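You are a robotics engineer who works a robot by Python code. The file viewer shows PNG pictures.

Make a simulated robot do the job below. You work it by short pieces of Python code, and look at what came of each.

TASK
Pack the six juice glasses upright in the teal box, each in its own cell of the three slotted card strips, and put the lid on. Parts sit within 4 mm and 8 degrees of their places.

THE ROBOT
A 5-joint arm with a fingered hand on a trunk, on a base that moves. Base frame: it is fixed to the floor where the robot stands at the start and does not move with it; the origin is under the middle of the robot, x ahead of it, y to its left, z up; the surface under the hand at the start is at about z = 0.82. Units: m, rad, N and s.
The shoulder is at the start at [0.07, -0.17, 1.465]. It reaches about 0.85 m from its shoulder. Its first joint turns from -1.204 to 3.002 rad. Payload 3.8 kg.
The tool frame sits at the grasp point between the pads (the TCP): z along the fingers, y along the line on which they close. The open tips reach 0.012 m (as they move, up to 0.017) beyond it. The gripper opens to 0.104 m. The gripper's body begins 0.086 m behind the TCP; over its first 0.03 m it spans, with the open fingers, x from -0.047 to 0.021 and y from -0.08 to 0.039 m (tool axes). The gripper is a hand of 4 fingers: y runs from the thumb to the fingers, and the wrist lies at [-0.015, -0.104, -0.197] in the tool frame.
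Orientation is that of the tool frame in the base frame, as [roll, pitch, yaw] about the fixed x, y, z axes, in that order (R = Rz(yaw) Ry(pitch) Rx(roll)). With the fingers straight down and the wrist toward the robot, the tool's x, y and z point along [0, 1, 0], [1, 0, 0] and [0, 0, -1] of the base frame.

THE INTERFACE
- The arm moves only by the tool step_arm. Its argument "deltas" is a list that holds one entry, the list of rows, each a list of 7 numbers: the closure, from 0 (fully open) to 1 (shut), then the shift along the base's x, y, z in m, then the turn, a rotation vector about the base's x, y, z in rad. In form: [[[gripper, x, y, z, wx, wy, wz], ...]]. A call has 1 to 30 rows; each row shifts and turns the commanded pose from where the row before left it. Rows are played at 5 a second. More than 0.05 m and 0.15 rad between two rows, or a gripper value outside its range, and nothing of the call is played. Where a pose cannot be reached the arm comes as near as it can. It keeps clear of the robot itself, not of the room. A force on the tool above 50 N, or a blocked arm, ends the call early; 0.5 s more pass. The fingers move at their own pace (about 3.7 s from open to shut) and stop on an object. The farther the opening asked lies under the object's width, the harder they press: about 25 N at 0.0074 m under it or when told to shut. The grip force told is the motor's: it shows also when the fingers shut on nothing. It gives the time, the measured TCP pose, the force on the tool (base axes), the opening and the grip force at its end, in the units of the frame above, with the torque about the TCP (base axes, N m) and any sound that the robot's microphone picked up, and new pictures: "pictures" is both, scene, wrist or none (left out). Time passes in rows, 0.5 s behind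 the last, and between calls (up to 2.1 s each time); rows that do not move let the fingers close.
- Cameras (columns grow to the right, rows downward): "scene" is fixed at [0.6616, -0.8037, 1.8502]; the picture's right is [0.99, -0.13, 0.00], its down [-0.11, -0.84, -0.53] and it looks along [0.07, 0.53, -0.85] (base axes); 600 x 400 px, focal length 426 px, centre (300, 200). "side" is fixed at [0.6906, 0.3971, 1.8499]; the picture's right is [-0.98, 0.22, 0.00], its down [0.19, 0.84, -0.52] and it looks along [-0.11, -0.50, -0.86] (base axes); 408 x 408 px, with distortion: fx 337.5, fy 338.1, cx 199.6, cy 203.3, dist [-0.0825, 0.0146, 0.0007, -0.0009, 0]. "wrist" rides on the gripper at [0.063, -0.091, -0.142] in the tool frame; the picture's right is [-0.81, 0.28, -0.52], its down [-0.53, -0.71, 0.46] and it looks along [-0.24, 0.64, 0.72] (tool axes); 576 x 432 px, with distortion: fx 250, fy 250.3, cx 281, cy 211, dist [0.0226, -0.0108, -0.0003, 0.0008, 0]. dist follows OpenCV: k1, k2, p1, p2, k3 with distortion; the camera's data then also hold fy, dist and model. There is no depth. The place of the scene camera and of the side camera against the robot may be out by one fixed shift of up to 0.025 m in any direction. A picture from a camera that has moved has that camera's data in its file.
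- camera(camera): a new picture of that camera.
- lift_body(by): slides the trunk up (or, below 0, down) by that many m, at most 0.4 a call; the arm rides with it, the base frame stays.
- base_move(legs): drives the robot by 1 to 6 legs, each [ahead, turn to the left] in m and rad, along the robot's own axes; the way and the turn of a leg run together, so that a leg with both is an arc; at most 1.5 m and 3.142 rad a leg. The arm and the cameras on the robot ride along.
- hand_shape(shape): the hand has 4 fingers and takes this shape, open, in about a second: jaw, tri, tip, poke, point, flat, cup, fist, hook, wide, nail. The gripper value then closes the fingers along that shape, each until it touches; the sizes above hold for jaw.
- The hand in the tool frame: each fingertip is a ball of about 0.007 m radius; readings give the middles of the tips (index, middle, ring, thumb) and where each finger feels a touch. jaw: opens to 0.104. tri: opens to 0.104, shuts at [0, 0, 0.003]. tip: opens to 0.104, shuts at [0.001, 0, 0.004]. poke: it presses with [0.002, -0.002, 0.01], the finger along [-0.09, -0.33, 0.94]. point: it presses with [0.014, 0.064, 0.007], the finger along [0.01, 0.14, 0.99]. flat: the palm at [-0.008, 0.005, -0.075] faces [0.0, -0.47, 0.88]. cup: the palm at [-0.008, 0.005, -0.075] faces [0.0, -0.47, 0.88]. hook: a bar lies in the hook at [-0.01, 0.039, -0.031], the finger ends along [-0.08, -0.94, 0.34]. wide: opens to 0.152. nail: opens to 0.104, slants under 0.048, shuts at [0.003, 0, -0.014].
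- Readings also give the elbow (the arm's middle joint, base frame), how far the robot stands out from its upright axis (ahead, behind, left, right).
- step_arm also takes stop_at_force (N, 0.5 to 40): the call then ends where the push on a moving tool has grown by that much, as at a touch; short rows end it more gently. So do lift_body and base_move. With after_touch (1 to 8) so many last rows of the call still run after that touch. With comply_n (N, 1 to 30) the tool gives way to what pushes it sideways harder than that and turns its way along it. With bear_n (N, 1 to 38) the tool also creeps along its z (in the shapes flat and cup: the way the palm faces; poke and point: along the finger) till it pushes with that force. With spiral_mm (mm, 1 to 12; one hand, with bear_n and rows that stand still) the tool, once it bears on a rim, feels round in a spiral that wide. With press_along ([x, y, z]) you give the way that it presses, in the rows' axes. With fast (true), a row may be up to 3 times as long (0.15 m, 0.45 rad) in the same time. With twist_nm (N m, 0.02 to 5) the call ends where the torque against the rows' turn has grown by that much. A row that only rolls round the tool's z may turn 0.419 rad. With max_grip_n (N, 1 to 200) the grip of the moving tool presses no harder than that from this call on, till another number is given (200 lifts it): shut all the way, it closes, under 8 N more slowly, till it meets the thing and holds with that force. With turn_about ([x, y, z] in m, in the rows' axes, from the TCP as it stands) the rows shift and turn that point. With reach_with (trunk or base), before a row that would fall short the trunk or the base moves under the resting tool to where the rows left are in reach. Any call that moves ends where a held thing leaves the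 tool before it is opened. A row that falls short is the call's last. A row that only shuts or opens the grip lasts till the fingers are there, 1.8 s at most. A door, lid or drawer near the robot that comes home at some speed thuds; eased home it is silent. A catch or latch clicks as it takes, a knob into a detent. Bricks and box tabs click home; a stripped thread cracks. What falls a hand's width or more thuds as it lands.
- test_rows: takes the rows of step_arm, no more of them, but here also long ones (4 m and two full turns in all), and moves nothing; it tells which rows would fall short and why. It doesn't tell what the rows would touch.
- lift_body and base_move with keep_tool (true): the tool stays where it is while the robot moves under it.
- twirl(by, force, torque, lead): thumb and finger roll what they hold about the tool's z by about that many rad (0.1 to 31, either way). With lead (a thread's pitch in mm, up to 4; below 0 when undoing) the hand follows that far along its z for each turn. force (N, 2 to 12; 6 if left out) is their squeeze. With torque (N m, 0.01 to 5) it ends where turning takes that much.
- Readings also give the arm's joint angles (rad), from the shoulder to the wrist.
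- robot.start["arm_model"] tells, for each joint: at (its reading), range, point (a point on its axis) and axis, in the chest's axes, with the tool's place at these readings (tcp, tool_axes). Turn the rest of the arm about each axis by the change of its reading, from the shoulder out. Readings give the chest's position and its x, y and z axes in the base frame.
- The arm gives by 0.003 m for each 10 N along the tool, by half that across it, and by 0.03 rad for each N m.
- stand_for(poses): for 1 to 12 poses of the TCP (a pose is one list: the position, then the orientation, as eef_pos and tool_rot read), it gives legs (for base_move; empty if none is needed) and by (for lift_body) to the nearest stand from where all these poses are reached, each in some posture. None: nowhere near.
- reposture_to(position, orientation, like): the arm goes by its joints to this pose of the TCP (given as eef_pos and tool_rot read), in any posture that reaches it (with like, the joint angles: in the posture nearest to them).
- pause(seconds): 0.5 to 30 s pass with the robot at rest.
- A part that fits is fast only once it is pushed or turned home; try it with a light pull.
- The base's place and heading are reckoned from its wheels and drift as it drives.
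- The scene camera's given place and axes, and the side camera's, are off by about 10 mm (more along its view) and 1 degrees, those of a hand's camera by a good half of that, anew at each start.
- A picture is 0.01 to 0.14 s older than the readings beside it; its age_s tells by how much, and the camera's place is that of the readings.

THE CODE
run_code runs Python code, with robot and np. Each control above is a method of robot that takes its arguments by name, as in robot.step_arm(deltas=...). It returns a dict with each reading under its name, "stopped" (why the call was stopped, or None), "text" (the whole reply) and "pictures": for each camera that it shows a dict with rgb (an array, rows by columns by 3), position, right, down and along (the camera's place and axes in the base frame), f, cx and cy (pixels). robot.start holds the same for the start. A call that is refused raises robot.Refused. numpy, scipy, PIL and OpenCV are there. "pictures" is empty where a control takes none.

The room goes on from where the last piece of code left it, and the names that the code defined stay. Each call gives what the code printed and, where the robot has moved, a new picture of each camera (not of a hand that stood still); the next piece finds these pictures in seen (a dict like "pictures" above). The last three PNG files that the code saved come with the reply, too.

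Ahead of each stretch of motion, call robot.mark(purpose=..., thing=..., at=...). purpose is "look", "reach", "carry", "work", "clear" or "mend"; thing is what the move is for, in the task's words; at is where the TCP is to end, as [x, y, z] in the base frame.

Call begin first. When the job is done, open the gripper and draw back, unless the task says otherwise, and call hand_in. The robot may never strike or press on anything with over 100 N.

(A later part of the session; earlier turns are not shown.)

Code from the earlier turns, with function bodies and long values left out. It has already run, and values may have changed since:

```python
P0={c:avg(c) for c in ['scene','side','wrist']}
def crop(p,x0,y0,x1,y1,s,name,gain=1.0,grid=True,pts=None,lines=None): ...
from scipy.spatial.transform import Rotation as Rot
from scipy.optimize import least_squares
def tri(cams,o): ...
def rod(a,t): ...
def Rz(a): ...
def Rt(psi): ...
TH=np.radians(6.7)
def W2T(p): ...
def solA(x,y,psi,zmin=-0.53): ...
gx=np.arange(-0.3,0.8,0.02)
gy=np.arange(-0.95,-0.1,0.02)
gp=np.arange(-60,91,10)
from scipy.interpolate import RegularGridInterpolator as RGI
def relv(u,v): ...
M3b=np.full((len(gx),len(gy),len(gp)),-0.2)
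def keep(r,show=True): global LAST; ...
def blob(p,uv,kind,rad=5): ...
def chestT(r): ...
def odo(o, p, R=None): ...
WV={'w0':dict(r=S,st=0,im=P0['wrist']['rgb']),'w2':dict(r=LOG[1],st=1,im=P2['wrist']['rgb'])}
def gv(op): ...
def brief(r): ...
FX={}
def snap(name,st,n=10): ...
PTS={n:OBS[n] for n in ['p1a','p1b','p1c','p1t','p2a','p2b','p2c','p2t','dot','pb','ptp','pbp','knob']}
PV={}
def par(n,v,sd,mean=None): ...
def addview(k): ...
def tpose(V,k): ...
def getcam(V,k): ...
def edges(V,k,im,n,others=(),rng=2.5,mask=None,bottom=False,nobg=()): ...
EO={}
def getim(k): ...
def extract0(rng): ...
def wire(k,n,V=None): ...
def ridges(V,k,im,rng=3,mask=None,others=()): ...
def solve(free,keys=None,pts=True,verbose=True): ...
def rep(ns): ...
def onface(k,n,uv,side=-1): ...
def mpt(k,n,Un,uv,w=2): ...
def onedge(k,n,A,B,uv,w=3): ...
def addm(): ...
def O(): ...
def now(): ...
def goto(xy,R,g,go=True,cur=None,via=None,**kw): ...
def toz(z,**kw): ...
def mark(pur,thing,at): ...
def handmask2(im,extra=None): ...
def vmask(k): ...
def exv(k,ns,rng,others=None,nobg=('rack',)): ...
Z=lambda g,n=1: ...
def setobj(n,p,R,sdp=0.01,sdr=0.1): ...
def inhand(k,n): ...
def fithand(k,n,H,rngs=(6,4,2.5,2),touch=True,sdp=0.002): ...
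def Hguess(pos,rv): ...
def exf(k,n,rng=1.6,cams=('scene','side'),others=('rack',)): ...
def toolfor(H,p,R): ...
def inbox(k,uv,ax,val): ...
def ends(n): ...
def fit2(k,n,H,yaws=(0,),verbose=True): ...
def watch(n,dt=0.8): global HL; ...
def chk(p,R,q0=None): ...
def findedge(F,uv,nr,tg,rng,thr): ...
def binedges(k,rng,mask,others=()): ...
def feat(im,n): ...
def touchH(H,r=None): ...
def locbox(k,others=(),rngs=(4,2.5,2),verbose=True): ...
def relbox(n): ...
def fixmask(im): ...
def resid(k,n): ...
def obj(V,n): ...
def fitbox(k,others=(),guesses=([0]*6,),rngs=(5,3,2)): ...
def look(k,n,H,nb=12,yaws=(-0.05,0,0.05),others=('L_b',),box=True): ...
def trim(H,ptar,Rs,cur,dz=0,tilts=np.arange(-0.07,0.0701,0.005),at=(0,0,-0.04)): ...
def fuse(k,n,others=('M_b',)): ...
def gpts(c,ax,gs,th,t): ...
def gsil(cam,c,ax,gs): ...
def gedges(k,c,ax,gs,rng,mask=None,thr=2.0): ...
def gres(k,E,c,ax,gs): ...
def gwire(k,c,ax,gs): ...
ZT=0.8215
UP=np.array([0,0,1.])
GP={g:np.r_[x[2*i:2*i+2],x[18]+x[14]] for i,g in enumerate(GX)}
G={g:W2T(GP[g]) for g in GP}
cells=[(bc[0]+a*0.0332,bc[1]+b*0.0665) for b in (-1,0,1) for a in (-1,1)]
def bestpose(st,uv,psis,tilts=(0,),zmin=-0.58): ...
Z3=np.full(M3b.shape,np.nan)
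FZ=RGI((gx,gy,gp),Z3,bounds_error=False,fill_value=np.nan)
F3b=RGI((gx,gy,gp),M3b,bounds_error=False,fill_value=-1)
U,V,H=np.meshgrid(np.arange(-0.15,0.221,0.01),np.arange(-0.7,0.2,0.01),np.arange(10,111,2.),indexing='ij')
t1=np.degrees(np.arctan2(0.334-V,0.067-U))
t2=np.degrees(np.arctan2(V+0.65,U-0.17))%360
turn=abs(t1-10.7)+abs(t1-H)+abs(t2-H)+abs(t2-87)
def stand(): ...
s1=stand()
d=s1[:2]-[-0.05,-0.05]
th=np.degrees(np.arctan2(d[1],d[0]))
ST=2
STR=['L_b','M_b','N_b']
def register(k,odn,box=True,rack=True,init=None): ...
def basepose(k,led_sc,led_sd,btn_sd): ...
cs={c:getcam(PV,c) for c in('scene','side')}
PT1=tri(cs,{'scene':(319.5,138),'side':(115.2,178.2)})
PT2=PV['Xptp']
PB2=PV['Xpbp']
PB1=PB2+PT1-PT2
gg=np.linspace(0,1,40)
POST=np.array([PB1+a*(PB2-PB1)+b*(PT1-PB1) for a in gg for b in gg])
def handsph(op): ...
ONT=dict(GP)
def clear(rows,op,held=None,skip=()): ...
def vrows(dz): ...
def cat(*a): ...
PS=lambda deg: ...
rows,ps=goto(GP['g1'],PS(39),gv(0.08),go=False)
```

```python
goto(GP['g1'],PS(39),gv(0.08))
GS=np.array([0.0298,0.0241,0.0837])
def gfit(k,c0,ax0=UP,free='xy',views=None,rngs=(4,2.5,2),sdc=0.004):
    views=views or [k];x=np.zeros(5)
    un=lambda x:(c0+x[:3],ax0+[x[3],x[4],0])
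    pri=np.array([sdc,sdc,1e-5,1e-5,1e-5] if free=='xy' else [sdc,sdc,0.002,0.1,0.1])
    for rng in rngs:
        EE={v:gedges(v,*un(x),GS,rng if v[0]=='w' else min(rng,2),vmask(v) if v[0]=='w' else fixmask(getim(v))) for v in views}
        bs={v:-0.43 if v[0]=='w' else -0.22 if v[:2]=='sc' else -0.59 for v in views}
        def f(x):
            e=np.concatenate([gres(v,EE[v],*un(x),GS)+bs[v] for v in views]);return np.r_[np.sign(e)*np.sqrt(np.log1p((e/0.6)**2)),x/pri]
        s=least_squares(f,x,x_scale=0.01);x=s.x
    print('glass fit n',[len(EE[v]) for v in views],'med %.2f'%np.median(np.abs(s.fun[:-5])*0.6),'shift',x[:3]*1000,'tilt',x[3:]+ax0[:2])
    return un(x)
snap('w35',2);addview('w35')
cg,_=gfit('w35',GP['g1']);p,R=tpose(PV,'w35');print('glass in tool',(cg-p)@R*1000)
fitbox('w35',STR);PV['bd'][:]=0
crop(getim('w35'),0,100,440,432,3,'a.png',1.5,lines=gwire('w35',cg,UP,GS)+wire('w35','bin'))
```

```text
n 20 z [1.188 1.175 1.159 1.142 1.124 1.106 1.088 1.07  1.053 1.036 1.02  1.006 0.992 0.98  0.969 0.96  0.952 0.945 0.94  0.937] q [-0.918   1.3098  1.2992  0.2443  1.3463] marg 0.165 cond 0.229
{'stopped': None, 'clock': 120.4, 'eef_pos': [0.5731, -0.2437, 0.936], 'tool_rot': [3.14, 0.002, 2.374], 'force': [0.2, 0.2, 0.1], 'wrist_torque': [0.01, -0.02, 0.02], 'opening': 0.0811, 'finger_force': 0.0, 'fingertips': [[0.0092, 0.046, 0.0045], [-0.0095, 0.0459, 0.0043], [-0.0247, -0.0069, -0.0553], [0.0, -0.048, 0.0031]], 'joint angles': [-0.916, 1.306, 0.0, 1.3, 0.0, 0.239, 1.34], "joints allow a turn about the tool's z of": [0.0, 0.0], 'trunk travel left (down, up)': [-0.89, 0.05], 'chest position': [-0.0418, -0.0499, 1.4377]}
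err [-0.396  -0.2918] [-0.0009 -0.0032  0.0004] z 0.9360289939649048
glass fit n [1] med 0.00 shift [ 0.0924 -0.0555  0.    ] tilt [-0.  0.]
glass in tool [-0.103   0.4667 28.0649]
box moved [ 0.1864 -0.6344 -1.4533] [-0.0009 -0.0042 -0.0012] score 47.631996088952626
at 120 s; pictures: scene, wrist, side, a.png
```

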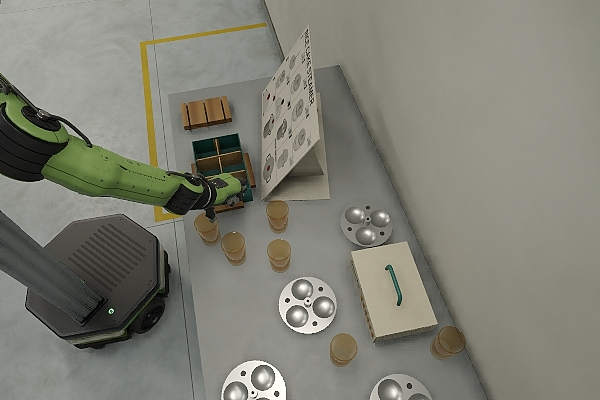

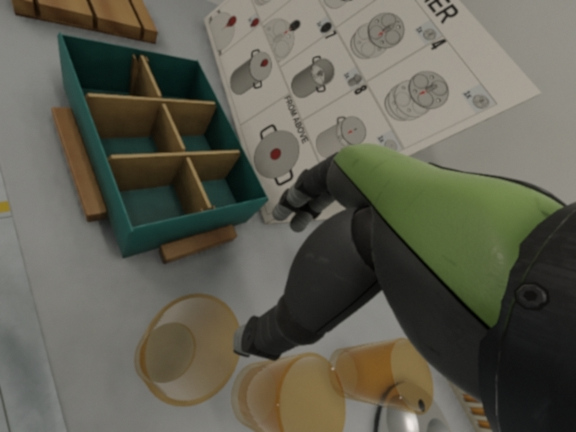

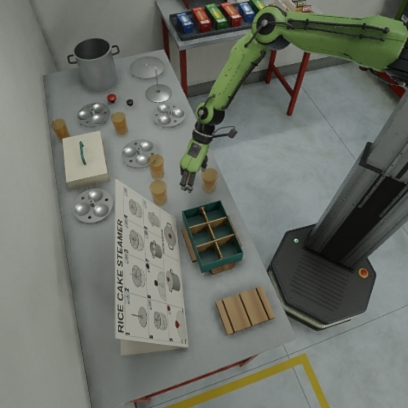

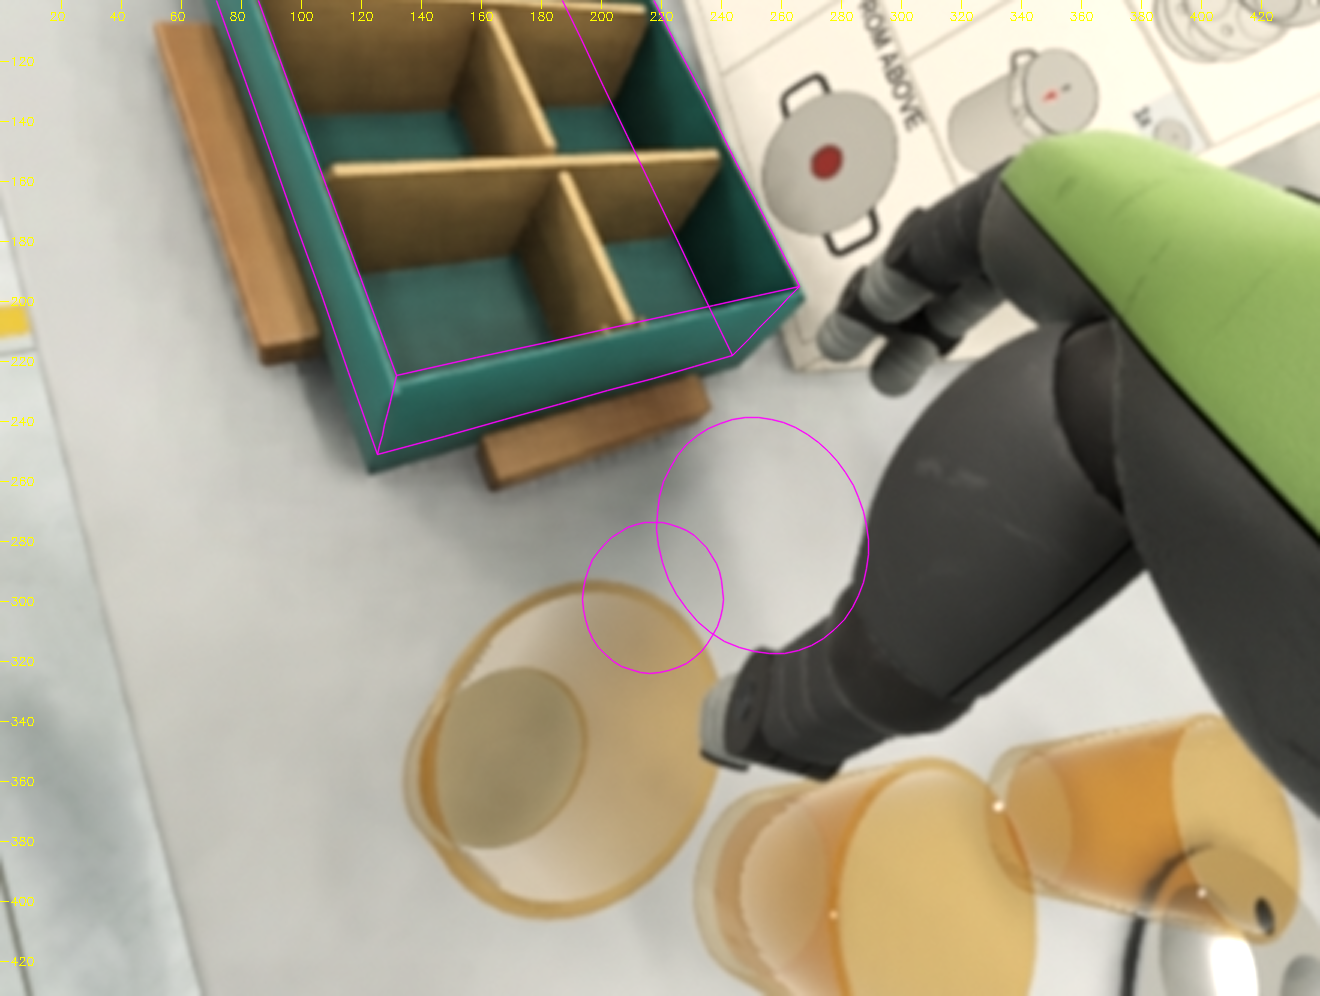

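```python
print(LAST['text'])
cw={'scene':cs['scene'],'side':cs['side'],'w35':getcam(PV,'w35')}
g0=tri(cw,{'scene':(204.5,223),'side':(209.5,175),'w35':(190,350)});print(g0);g0[2]=0.908
cg,_=gfit('w35',g0,views=['w35','side:w35'],rngs=(6,4,2.5,2));print(cg,W2T(cg),cg-GP['g1']);GP['g1']=cg
for g in list(GP)[1:]: gfit('w35',GP[g],views=['scene:w35','side:w35'],rngs=(2,1.5))
for g in ('g3','g4'): gfit('w35',GP[g])
ONT=dict(GP)
crop(getim('w35'),100,260,440,432,4,'a.png',1.5,lines=gwire('w35',cg,UP,GS)+gwire('w35',GP['g3'],UP,GS))
a=np.hstack([FX['w34']['scene'][120:400,170:490],FX['w35']['scene'][120:400,170:490]]);crop(a,0,0,640,280,2,'b.png',1.3,grid=False)
```

```text
clock: 120.4
eef_pos: [0.5731, -0.2437, 0.936]
tool_rot: [3.14, 0.002, 2.374]
force: [0.2, 0.2, 0.1]
wrist_torque: [0.01, -0.02, 0.02]
opening: 0.0811
finger_force: 0.0
shape: tri
fingertips: [[0.0092, 0.046, 0.0045], [-0.0095, 0.0459, 0.0043], [-0.0247, -0.0069, -0.0553], [0.0, -0.048, 0.0031]]
joint angles: [-0.916, 1.306, 0.0, 1.3, 0.0, 0.239, 1.34]
elbow: [0.342, -0.3641, 1.3636]
joints allow a turn about the tool's z of: [0.0, 0.0]
trunk travel left (down, up): [-0.89, 0.05]
robot x, y, heading: [-0.0405, -0.0488, 0.845]
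stands out: [0.335, 0.272, 0.309, 0.647]
chest position: [-0.0418, -0.0499, 1.4377]
chest axes: [[0.6619, 0.7496, 0.0001], [-0.7496, 0.6619, 0.0003], [0.0002, -0.0003, 1.0]]
[ 0.5221 -0.2753  0.9036]
glass fit n [62, 21] med 0.19 shift [ 2.1415  0.2964 -0.0005] tilt [ 0. -0.]
[ 0.5243 -0.275   0.908 ] [ 0.4886 -0.3343] [-0.0545 -0.0273  0.    ]
glass fit n [32, 25] med 0.17 shift [ 0.0372 -0.0023  0.0001] tilt [ 0. -0.]
glass fit n [32, 0] med 0.18 shift [ 0.3128 -0.6907 -0.    ] tilt [ 0. -0.]
glass fit n [32, 21] med 0.11 shift [-0.003  -0.2919  0.0001] tilt [-0. -0.]
glass fit n [33, 23] med 0.10 shift [-0.177  -0.2158  0.0001] tilt [-0. -0.]
glass fit n [26, 17] med 0.12 shift [-0.1717 -0.062  -0.    ] tilt [0. 0.]
glass fit n [57] med 0.42 shift [-0.0798 -0.5524  0.0006] tilt [ 0. -0.]
glass fit n [78] med 0.38 shift [ 0.8887 -0.4514  0.0003] tilt [0. 0.]
at 120 s; pictures: a.png, b.png
```

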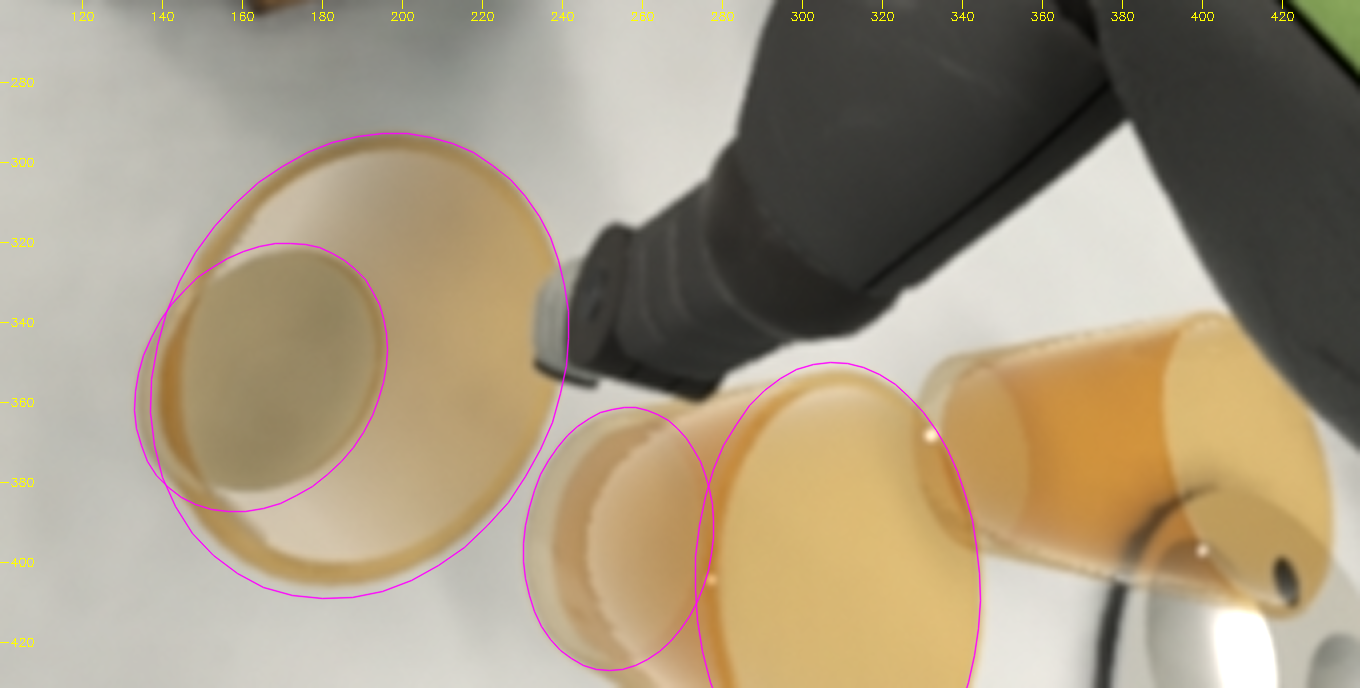

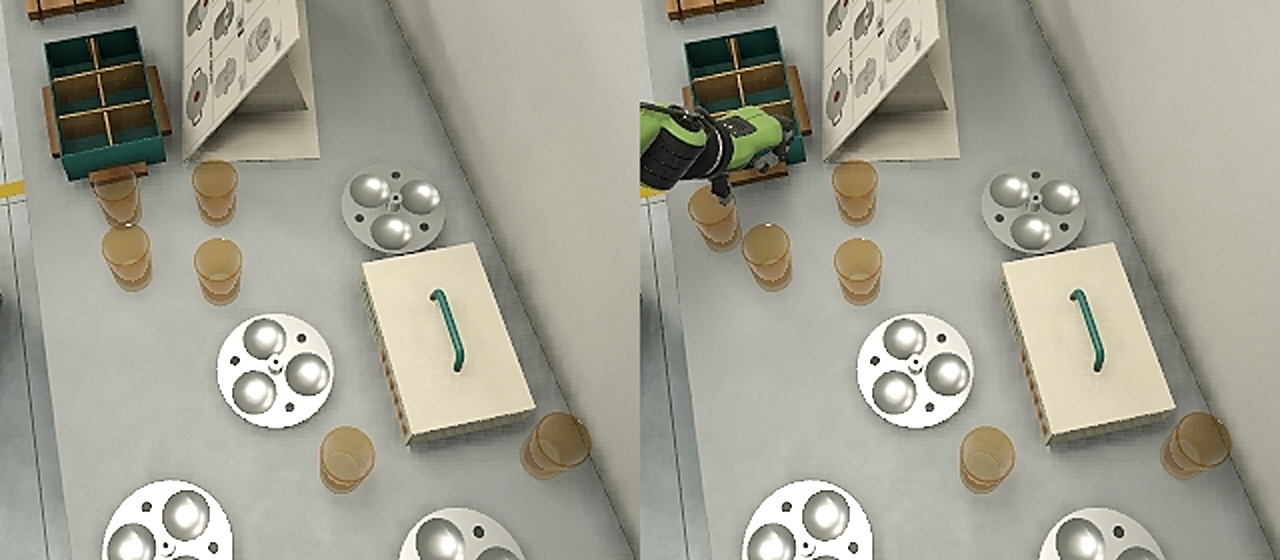

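```python
GV={'g1':['w35','side:w35'],'g2':['scene','side','w0'],'g3':['scene','side','w0','w35'],'g4':['scene','side','w0','w35'],'g5':['scene','side'],'g6':['scene','side']}
x=np.r_[np.array([GP[g][:2] for g in GP]).ravel(),0.029,0.024,0.085,-0.2,-0.6,0,ZT+0.001];x[0]+=0.001;x[1]+=0.001
bi=lambda k:0 if k[:2]=='sc' else 1 if k[:2]=='si' else 2
for rng in(4,3,2):
    EE={(g,k):gedges(k,np.r_[x[2*i:2*i+2],x[18]+x[14]],UP,x[12:15],rng if k=='w35' else 2,vmask(k) if k[0]=='w' else None) for i,g in enumerate(GP) for k in GV[g]}
    f=lambda x:np.concatenate([gres(k,EE[g,k],np.r_[x[2*i:2*i+2],x[18]+x[14]],UP,x[12:15])+x[15+bi(k)] for i,g in enumerate(GP) for k in GV[g]]+[x[15:18]*1.0,[(x[18]-ZT)/0.002]])
    s=least_squares(f,x,loss='cauchy',f_scale=0.4,x_scale=0.01);x=s.x
print(x[12:],np.median(np.abs(s.fun)));GS=x[12:15].copy();GB=x[15:18].copy()
GP={g:np.r_[x[2*i:2*i+2],x[18]+x[14]] for i,g in enumerate(GP)};print(GP);ONT=dict(GP)
def gfit(k,c0,ax0=UP,free='xy',views=None,rngs=(4,2.5,2),sdc=0.004):
    views=views or [k];x=np.zeros(5)
    un=lambda x:(c0+x[:3],ax0+[x[3],x[4],0])
    pri=np.array([sdc,sdc,1e-5,1e-5,1e-5] if free=='xy' else [sdc,sdc,0.002,0.1,0.1])
    for rng in rngs:
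        EE={v:gedges(v,*un(x),GS,rng if v[0]=='w' else min(rng,2),vmask(v) if v[0]=='w' else fixmask(getim(v))) for v in views}
        def f(x):
            e=np.concatenate([gres(v,EE[v],*un(x),GS)+GB[bi(v)] for v in views]);return np.r_[np.sign(e)*np.sqrt(np.log1p((e/0.6)**2)),x/pri]
        s=least_squares(f,x,x_scale=0.01);x=s.x
    global GQ;GQ=float((np.abs(s.fun[:-5])<0.9).sum())
    print('glass fit n',[len(EE[v]) for v in views],'good',GQ,'med %.2f'%np.median(np.abs(s.fun[:-5])*0.6),'shift',x[:3]*1000,'tilt',x[3:]+ax0[:2])
    return un(x)
for d_ in(20,39,55,70,85): print(d_,chk(GP['g1'],PS(d_)),chk(GP['g1'],PS(d_)@rod([1,0,0],-0.08)))
crop(getim('w35'),100,260,440,432,4,'a.png',1.5,lines=sum([gwire('w35',GP[g],UP,GS) for g in('g1','g3','g4')],[]))
```

```text
[ 0.0289  0.0238  0.0864 -0.0872 -0.5284 -0.2465  0.8229] 0.16171678426717678
{'g1': array([ 0.5243, -0.2744,  0.9093]), 'g2': array([ 0.7046, -0.2598,  0.9093]), 'g3': array([ 0.5872, -0.3385,  0.9093]), 'g4': array([ 0.6964, -0.3731,  0.9093]), 'g5': array([ 0.8082, -0.6165,  0.9093]), 'g6': array([ 1.04  , -0.6327,  0.9093])}
20 [(np.float64(-0.572), array([-0.82,  1.01,  1.32, -0.01,  1.3 ]), np.float64(0.334), np.float64(0.215))] [(np.float64(-0.61), array([-0.66,  0.85,  1.13,  0.11,  1.11]), np.float64(0.494), np.float64(0.172))]
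39 [(np.float64(-0.543), array([-0.91,  1.14,  1.29,  0.25,  1.18]), np.float64(0.239), np.float64(0.355))] [(np.float64(-0.557), array([-0.83,  1.04,  1.2 ,  0.34,  1.07]), np.float64(0.324), np.float64(0.337))]
55 [(np.float64(-0.518), array([-0.99,  1.25,  1.24,  0.48,  1.06]), np.float64(0.167), np.float64(0.409))] [(np.float64(-0.522), array([-0.92,  1.18,  1.18,  0.56,  1.  ]), np.float64(0.229), np.float64(0.408))]
70 [(np.float64(-0.493), array([-1.05,  1.35,  1.2 ,  0.67,  0.94]), np.float64(0.1), np.float64(0.399))] [(np.float64(-0.49), array([-1.  ,  1.3 ,  1.14,  0.76,  0.9 ]), np.float64(0.151), np.float64(0.4))]
85 [(np.float64(-0.47), array([-1.12,  1.46,  1.15,  0.85,  0.8 ]), np.float64(0.03), np.float64(0.388))] [(np.float64(-0.46), array([-1.08,  1.42,  1.09,  0.96,  0.78]), np.float64(0.074), np.float64(0.385))]
at 120 s; pictures: a.png
```

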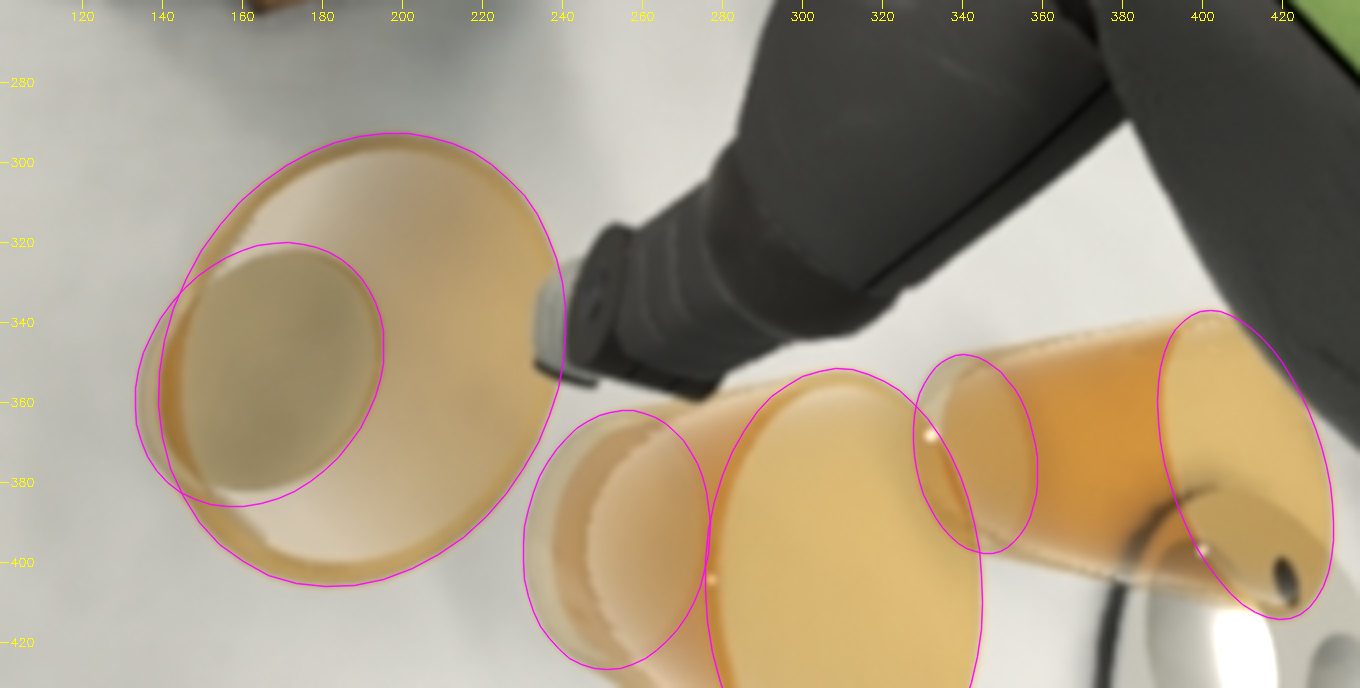

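```python
NV=[35]
def view(n=8):
    NV[0]+=1;k='w%d'%NV[0];snap(k,ST,n);addview(k);return k
def over(g,psi,op=0.078,via=None,minz=0.928):
    mark('reach','juice glass',GP[g]-[0,0,0.01])
    rows,ps=goto(GP[g],PS(psi),gv(op),go=False,via=via,verbose=False)
    assert ps[:,2].min()>minz,ps[:,2]
    assert clear(cat(rows,vrows(0.899-ps[-1,2])),op)>0.006
    goto(GP[g],PS(psi),gv(op),via=via)
    return seeglass(g)
def seeglass(g):
    k=view();cg,_=gfit(k,GP[g]);p,R=tpose(PV,k);e=(cg-p)@R;print('glass in tool',e*1000)
    crop(getim(k),60,120,420,432,3,'a.png',1.5,lines=gwire(k,cg,UP,GS))
    return e if GQ>25 else None
e=over('g1',68)
if e is not None and np.abs(e[:2]).max()<0.003:
    toz(0.899);e=seeglass('g1')
```

```text
{'box': 0.038, 'g1': 0.009, 'g3': 0.037}
n 7 z [0.935 0.935 0.935 0.936 0.938 0.94  0.941] q [-1.0423  1.3384  1.2057  0.6425  0.9522] marg 0.110 cond 0.393
{'stopped': None, 'clock': 122.2, 'eef_pos': [0.5185, -0.2694, 0.943], 'tool_rot': [3.141, -0.002, 2.882], 'force': [-0.3, 0.2, 0.3], 'wrist_torque': [0.03, -0.03, -0.02], 'opening': 0.0798, 'finger_force': 0.0, 'fingertips': [[0.0092, 0.046, 0.0045], [-0.0095, 0.0459, 0.0043], [-0.0247, -0.0069, -0.0553], [0.0005, -0.0474, 0.0026]], 'joint angles': [-1.044, 1.34, 0.0, 1.21, 0.0, 0.642, 0.951], "joints allow a turn about the tool's z of": [0.0, 0.0], 'trunk travel left (down, up)': [-0.89, 0.05], 'chest position': [-0.0417, -0.0498, 1.4377]}
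err [-0.7781  1.1789] [0.0008 0.0013 0.0032] z 0.9420096276378127
glass fit n [63] good 63.0 med 0.19 shift [-1.916  -0.5406  0.0005] tilt [0. 0.]
glass in tool [ 0.6021 -1.9697 32.7327]
{'stopped': None, 'clock': 123.3, 'eef_pos': [0.5184, -0.2695, 0.8992], 'tool_rot': [3.141, -0.001, 2.881], 'force': [0.9, 0.1, 0.6], 'wrist_torque': [0.0, 0.0, -0.02], 'opening': 0.0798, 'finger_force': 0.0, 'fingertips': [[0.0092, 0.046, 0.0045], [-0.0095, 0.0459, 0.0043], [-0.0247, -0.0069, -0.0553], [0.0005, -0.0474, 0.0026]], 'joint angles': [-1.044, 1.34, 0.0, 1.206, 0.0, 0.644, 0.953], 'trunk travel left (down, up)': [-0.847, 0.093], 'chest position': [-0.0422, -0.0502, 1.3945]}
glass fit n [46] good 45.0 med 0.11 shift [-2.4316 -1.23    0.    ] tilt [-0.  0.]
glass in tool [  1.3098  -1.8782 -10.563 ]
at 123 s; pictures: scene, wrist, side, a.png
```

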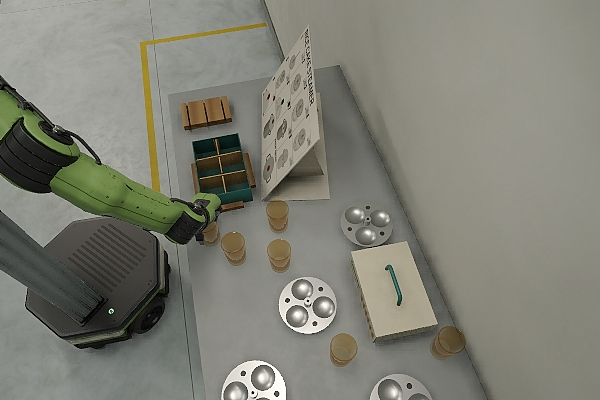

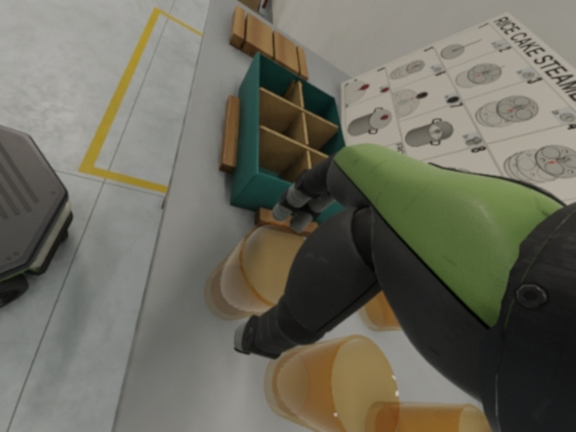

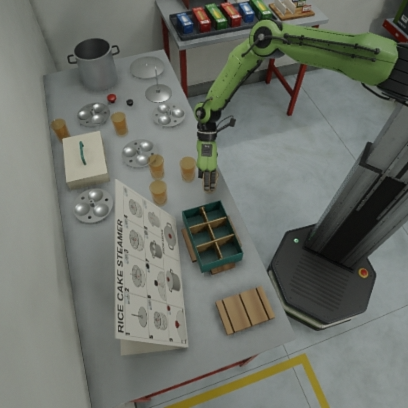

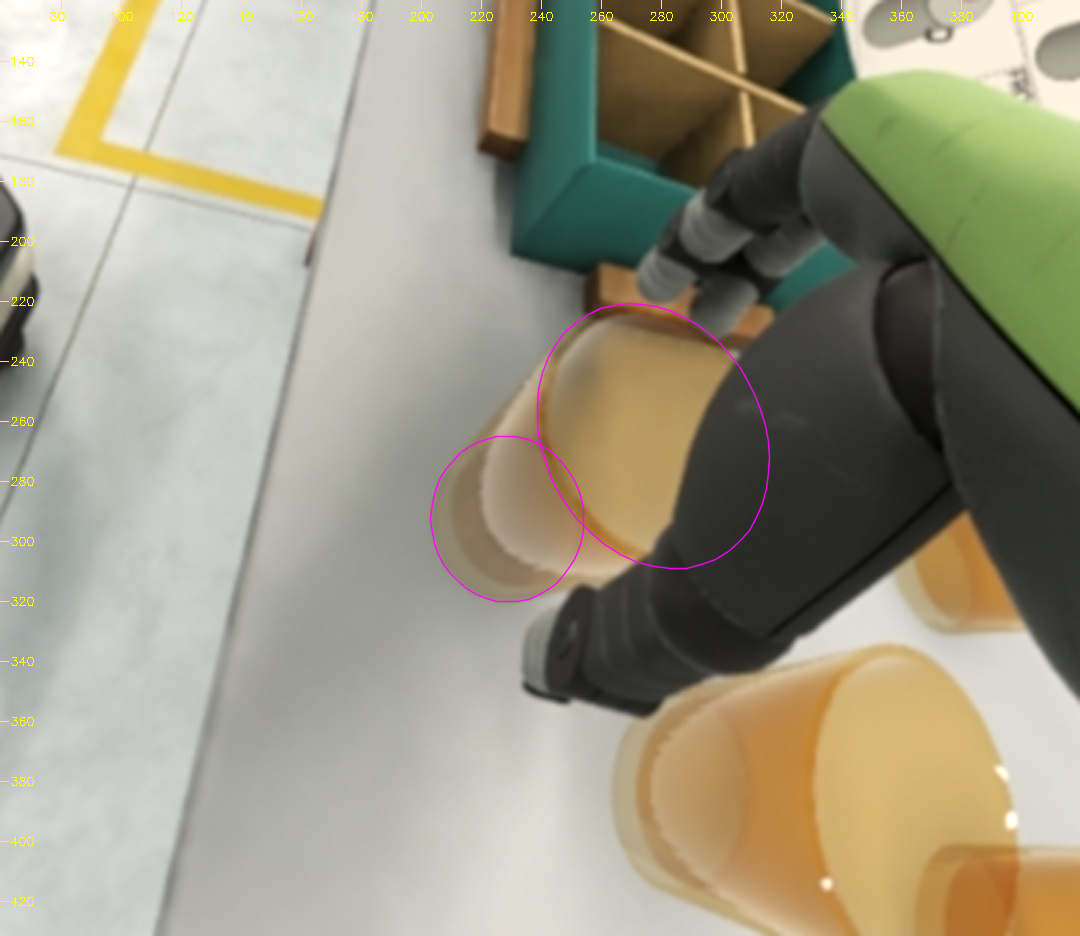

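```python
def ghand(Hg,fixed=(),n=10):
    k=view(n);p,R=tpose(PV,k);a=R@Hg[1];c,ax=gfit(k,p+R@Hg[0],a/a[2],'all',views=[k]+[f+':'+k for f in fixed],rngs=(5,3,2),sdc=0.002)
    ax=ax/np.linalg.norm(ax);H=((c-p)@R,ax@R);print('in hand',H[0]*1000,H[1]);return k,H,c,ax
brief(robot.step_arm(deltas=Z(1.0),max_grip_n=10))
cellp=lambda a,b:obj(PV,'box')[0]+obj(PV,'box')[1]@[a*0.0332+0.0003,b*0.0665,0]
if LAST['touch'][3] is not None and LAST['opening']>0.045:
    mark('carry','juice glass',np.r_[cellp(-1,1)[:2],0.902])
    brief(robot.lift_body(by=0.078))
    k,HG,c,ax=ghand((np.array([0.001,-0.0015,-0.0103]),-UP))
    crop(getim(k),160,160,360,380,5,'a.png',1.5,lines=gwire(k,c,ax,GS))
    crop(FX[k]['scene'],160,150,260,260,8,'b.png',1.4,lines=gwire('scene',c,ax,GS))
```

```text
{'stopped': None, 'clock': 125.4, 'eef_pos': [0.5184, -0.2697, 0.8987], 'tool_rot': [3.141, -0.001, 2.881], 'force': [-0.4, 0.1, 0.0], 'mean force': [0.26, -0.03, -0.14], 'wrist_torque': [0.04, -0.02, 0.0], 'opening': 0.0477, 'finger_force': 9.8, 'fingertips': [[0.0092, 0.0295, 0.0038], [-0.0092, 0.0288, 0.0033], [-0.025, -0.0074, -0.06], [0.0, -0.0354, 0.003]], 'touch': [[0.0083, 0.0241, 0.0043], [-0.0064, 0.025, 0.0049], None, [-0.0003, -0.029, 0.0026]], 'joint angles': [-1.044, 1.34, 0.0, 1.208, 0.0, 0.644, 0.953], "joints allow a turn about the tool's z of": [0.0, 0.0], 'trunk travel left (down, up)': [-0.847, 0.093], 'chest position': [-0.0426, -0.052, 1.3946]}
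{'stopped': None, 'clock': 126.9, 'eef_pos': [0.5201, -0.2686, 0.9764], 'tool_rot': [3.141, -0.001, 2.881], 'force': [0.7, 0.4, -0.6], 'wrist_torque': [-0.01, -0.03, -0.01], 'opening': 0.0476, 'finger_force': 9.7, 'fingertips': [[0.0092, 0.0295, 0.0038], [-0.0092, 0.0288, 0.0033], [-0.0254, -0.0054, -0.0658], [0.0, -0.0354, 0.003]], 'touch': [[0.0096, 0.0252, 0.0043], [-0.0066, 0.0251, 0.0042], None, [0.0005, -0.0305, 0.0025]], 'joint angles': [-1.044, 1.34, 0.0, 1.208, 0.0, 0.644, 0.953], 'trunk travel left (down, up)': [-0.925, 0.015], 'chest position': [-0.042, -0.0506, 1.4741]}
glass fit n [42] good 42.0 med 0.05 shift [-0.9113 -0.2305 -0.082 ] tilt [-0.0081  0.007 ]
in hand [  1.8189  -1.9613 -10.2168] [ 0.0113  0.0051 -0.9999]
at 127 s; pictures: scene, wrist, side, a.png, b.png
```

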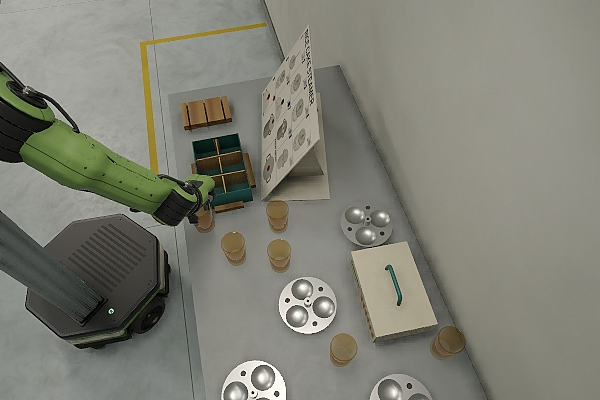

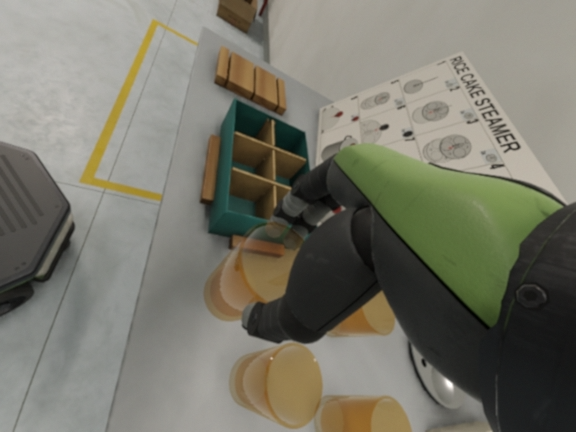

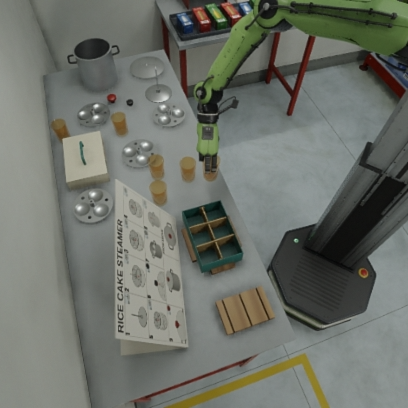

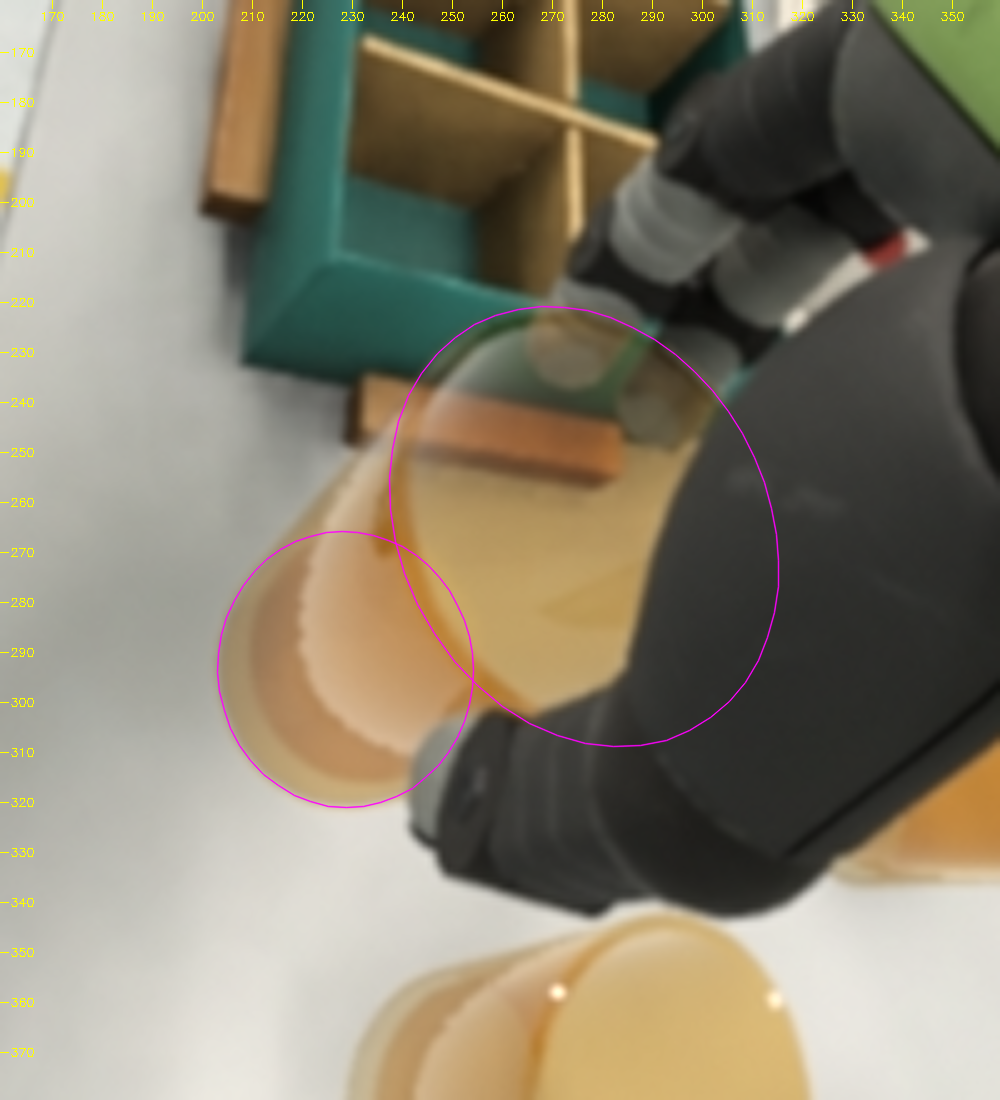

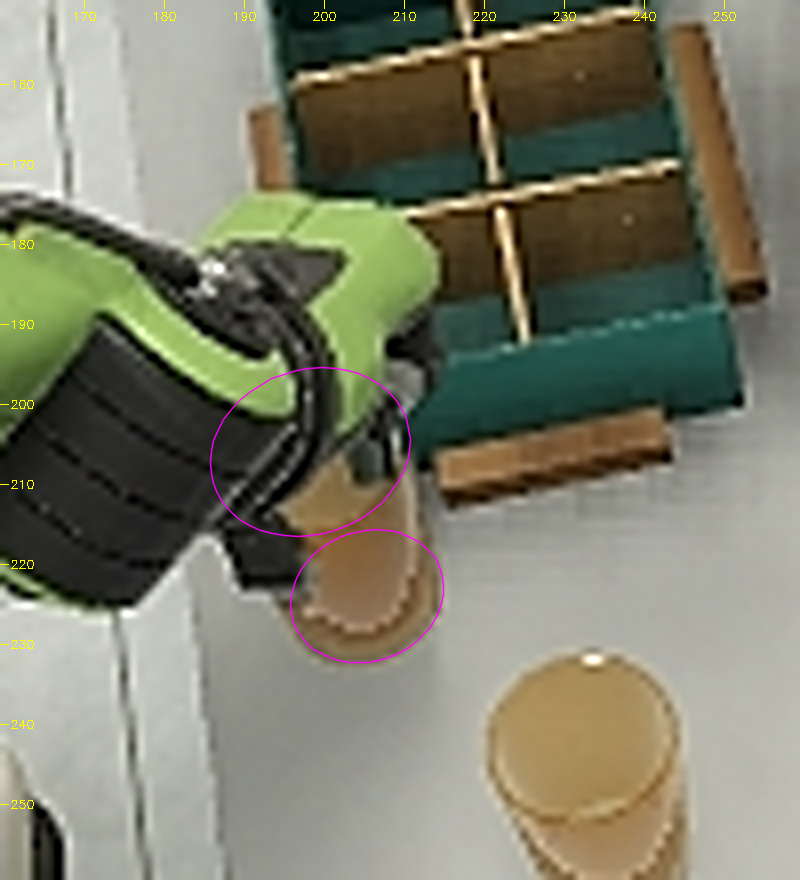

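```python
def heldpts(H):
    th=np.linspace(0,2*np.pi,12,endpoint=False);return np.vstack([gpts(H[0],H[1],GS,th,0*th+t) for t in(0,0.5,1)])
def gtool(H,cell,psi):
    R=PS(psi);a=R@H[1];R=Rot.from_rotvec(np.cross(a,UP)).as_matrix()@R;return cell-R@H[0],R
def carry(g,H,ab,psi,via=None):
    pg,Rg=gtool(H,cellp(*ab),psi)
    rows,ps=goto(pg,Rg,1.0,go=False,via=via,verbose=False)
    assert clear(rows,0.05,heldpts(H),skip=(g,))>0.008
    goto(pg,Rg,1.0,via=via)
def gcheck(H,ab,fixed=('scene',)):
    k,H,c,ax=ghand(H,fixed);fitbox(k,STR);b=obj(PV,'box');cp_=cellp(*ab)
    top=(c-cp_)@b[1]*1000;bot=(c-ax*GS[2]-cp_)@b[1]*1000;print('top',top,'bottom',bot)
    crop(getim(k),60,100,420,432,3,'a.png',1.7,lines=gwire(k,c,ax,GS)+wire(k,'bin'))
    crop(FX[k]['scene'],175,105,275,225,8,'b.png',1.4,lines=gwire('scene',c,ax,GS))
    PV['bd'][:]=0;return k,H,top,bot
carry('g1',HG,(-1,1),55)
toz(0.97)
k,HG2,top,bot=gcheck(HG,(-1,1))
```

```text
{'box': 0.02, 'g3': 0.04}
n 12 z [0.976 0.976 0.976 0.979 0.985 0.994 1.006 1.021 1.037 1.052 1.064 1.071] q [-0.9035  1.7775  1.922  -0.1979  1.5994] marg 0.113 cond 0.343
{'stopped': None, 'clock': 129.8, 'eef_pos': [0.5183, -0.0085, 1.0703], 'tool_rot': [3.139, -0.013, 2.649], 'force': [-0.1, -0.7, -0.8], 'wrist_torque': [-0.01, -0.01, 0.02], 'opening': 0.0472, 'finger_force': 10.5, 'fingertips': [[0.0092, 0.0295, 0.0038], [-0.0092, 0.0288, 0.0033], [-0.0254, -0.0054, -0.0658], [0.0, -0.0354, 0.003]], 'touch': [[0.0089, 0.0249, 0.0042], [-0.0066, 0.0243, 0.004], None, [-0.0004, -0.0304, 0.0024]], 'joint angles': [-0.902, 1.778, 0.0, 1.925, 0.0, -0.201, 1.604], "joints allow a turn about the tool's z of": [0.175, -0.175], 'trunk travel left (down, up)': [-0.925, 0.015], 'chest position': [-0.0408, -0.05, 1.4738]}
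err [-0.271   0.8481] [ 0.0002  0.0022 -0.0033] z 1.07108229300511
{'stopped': None, 'clock': 131.5, 'eef_pos': [0.5175, -0.0073, 0.9701], 'tool_rot': [3.138, -0.013, 2.651], 'force': [-0.4, 0.7, -2.4], 'wrist_torque': [0.02, -0.02, 0.01], 'opening': 0.0472, 'finger_force': 10.1, 'fingertips': [[0.0092, 0.0295, 0.0038], [-0.0092, 0.0288, 0.0033], [-0.0254, -0.0054, -0.0658], [0.0, -0.0354, 0.003]], 'touch': [[0.0089, 0.0244, 0.0036], [-0.007, 0.0243, 0.004], None, [-0.0003, -0.0303, 0.0027]], 'joint angles': [-0.902, 1.78, 0.0, 1.923, 0.0, -0.199, 1.606], 'trunk travel left (down, up)': [-0.824, 0.116], 'chest position': [-0.0416, -0.0501, 1.372]}
glass fit n [34, 4] good 34.0 med 0.11 shift [ 0.2621 -0.2142 -0.2982] tilt [ 0.0097 -0.0096]
in hand [ 1.4824 -2.0263 -9.9233] [ 0.0002  0.0009 -1.    ]
box moved [-0.1911  0.8998  0.0232] [-0.003  -0.0023 -0.0027] score 23.619514172534437
top [-0.0015  0.0349 98.2915] bottom [-0.9453  1.2137 11.9284]
at 132 s; pictures: scene, wrist, side, a.png, b.png
```

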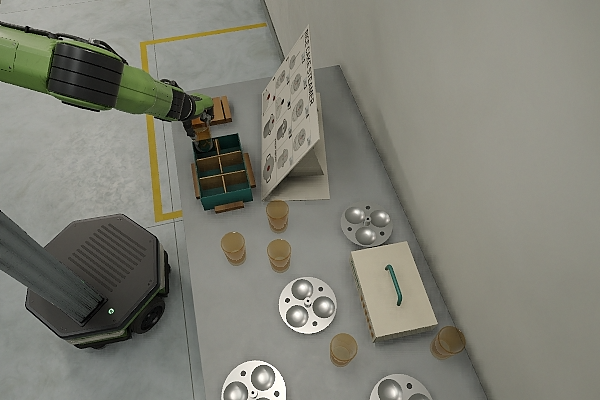

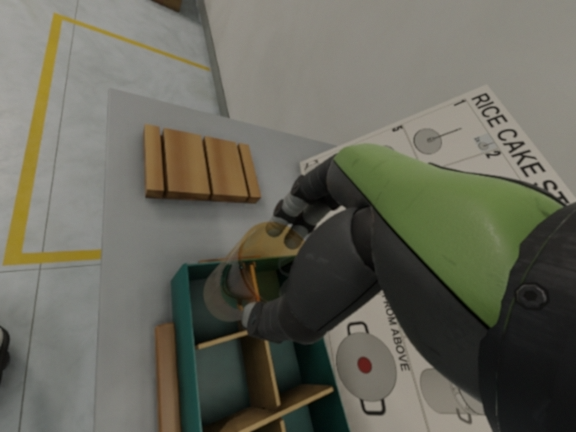

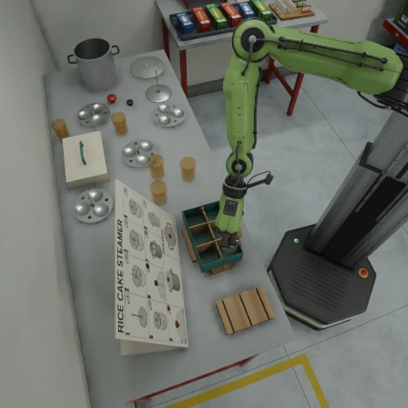

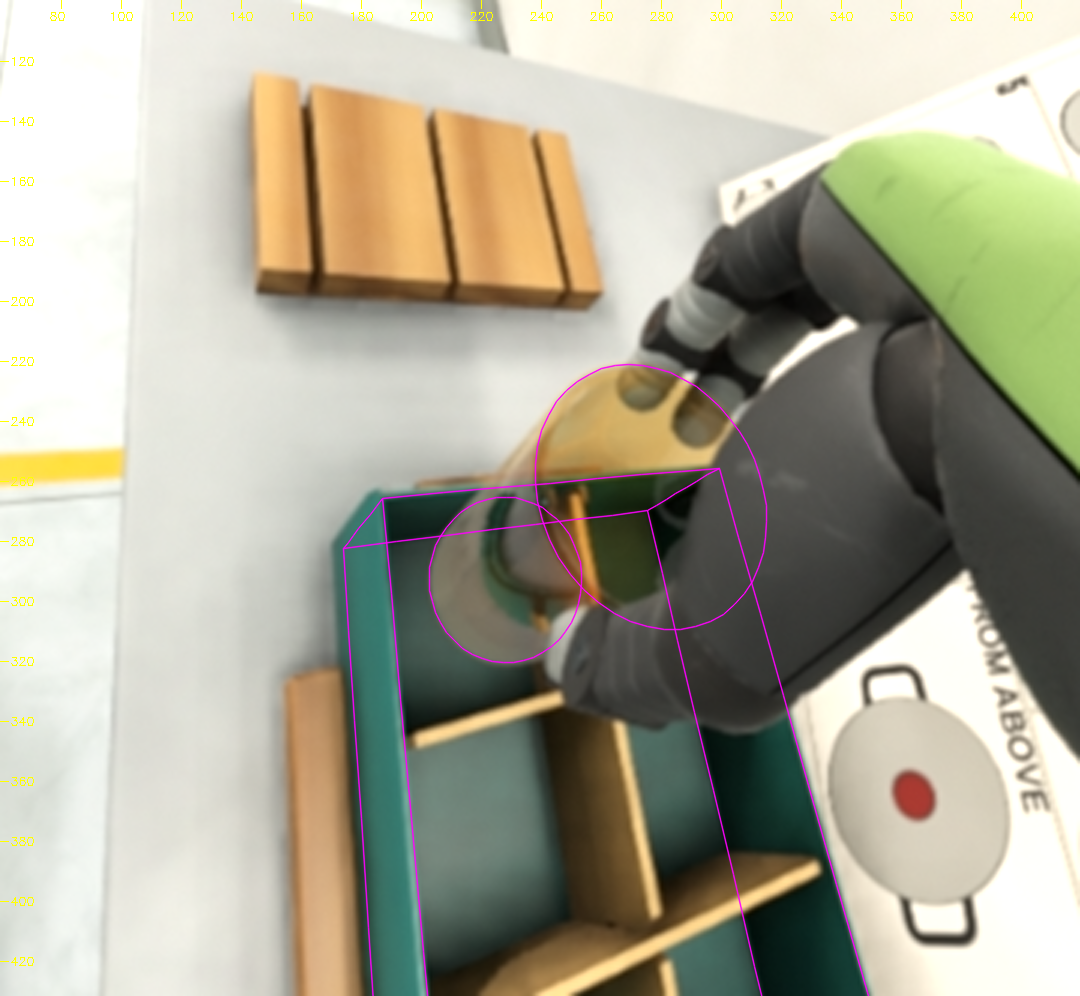

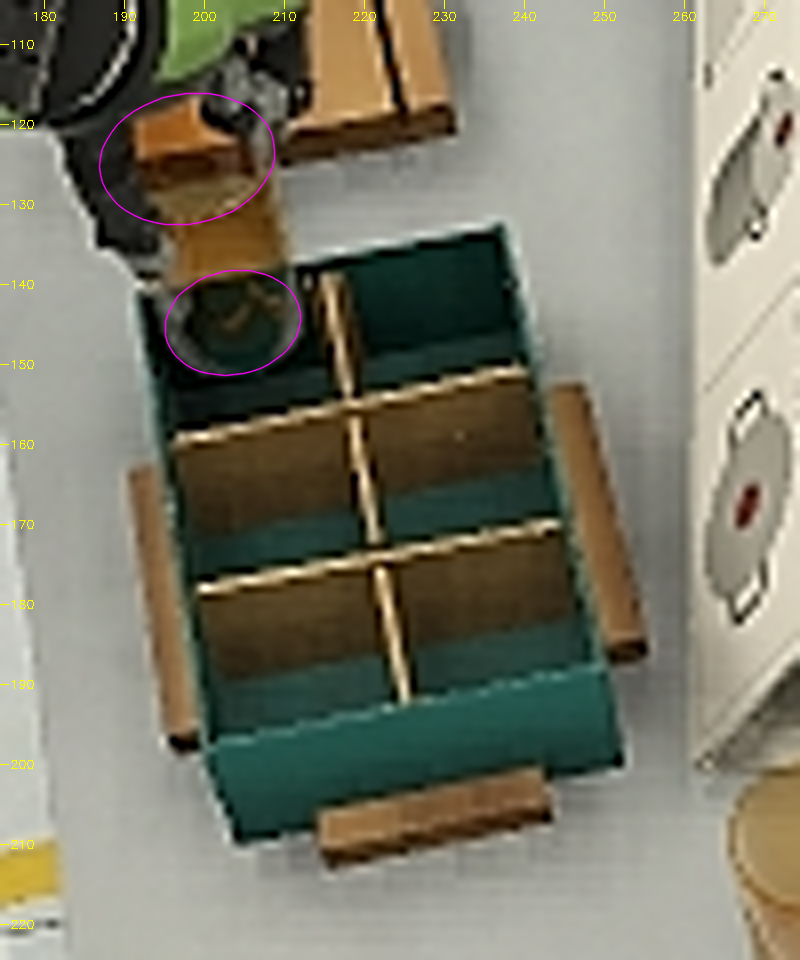

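```python
import inspect
print(now(), stand())
print(LAST['text'])
print(ONT, GP)
```

```text
(array([ 0.5243, -0.0122,  0.9703]), array([[-0.8793,  0.4761, -0.0095],
       [ 0.476 ,  0.8794,  0.0105],
       [ 0.0133,  0.0047, -0.9999]])) [-0.0413 -0.0478 41.6013]
clock: 131.5
eef_pos: [0.5175, -0.0073, 0.9701]
tool_rot: [3.138, -0.013, 2.651]
force: [-0.4, 0.7, -2.4]
wrist_torque: [0.02, -0.02, 0.01]
opening: 0.0472
finger_force: 10.1
shape: tri
fingertips: [[0.0092, 0.0295, 0.0038], [-0.0092, 0.0288, 0.0033], [-0.0254, -0.0054, -0.0658], [0.0, -0.0354, 0.003]]
touch: [[0.0089, 0.0244, 0.0036], [-0.007, 0.0243, 0.004], -, [-0.0003, -0.0303, 0.0027]]
joint angles: [-0.902, 1.78, 0.0, 1.923, 0.0, -0.199, 1.606]
elbow: [0.4268, -0.2726, 1.3931]
trunk travel left (down, up): [-0.824, 0.116]
robot x, y, heading: [-0.0405, -0.0488, 0.845]
stands out: [0.469, 0.272, 0.309, 0.571]
chest position: [-0.0416, -0.0501, 1.372]
chest axes: [[0.6618, 0.7496, 0.0], [-0.7496, 0.6618, 0.0001], [0.0001, 0.0, 1.0]]
{'g1': array([ 0.5243, -0.2744,  0.9093]), 'g2': array([ 0.7046, -0.2598,  0.9093]), 'g3': array([ 0.5872, -0.3385,  0.9093]), 'g4': array([ 0.6964, -0.3731,  0.9093]), 'g5': array([ 0.8082, -0.6165,  0.9093]), 'g6': array([ 1.04  , -0.6327,  0.9093])} {'g1': array([ 0.5243, -0.2744,  0.9093]), 'g2': array([ 0.7046, -0.2598,  0.9093]), 'g3': array([ 0.5872, -0.3385,  0.9093]), 'g4': array([ 0.6964, -0.3731,  0.9093]), 'g5': array([ 0.8082, -0.6165,  0.9093]), 'g6': array([ 1.04  , -0.6327,  0.9093])}
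at 132 s; pictures: none, as the robot has not moved
```

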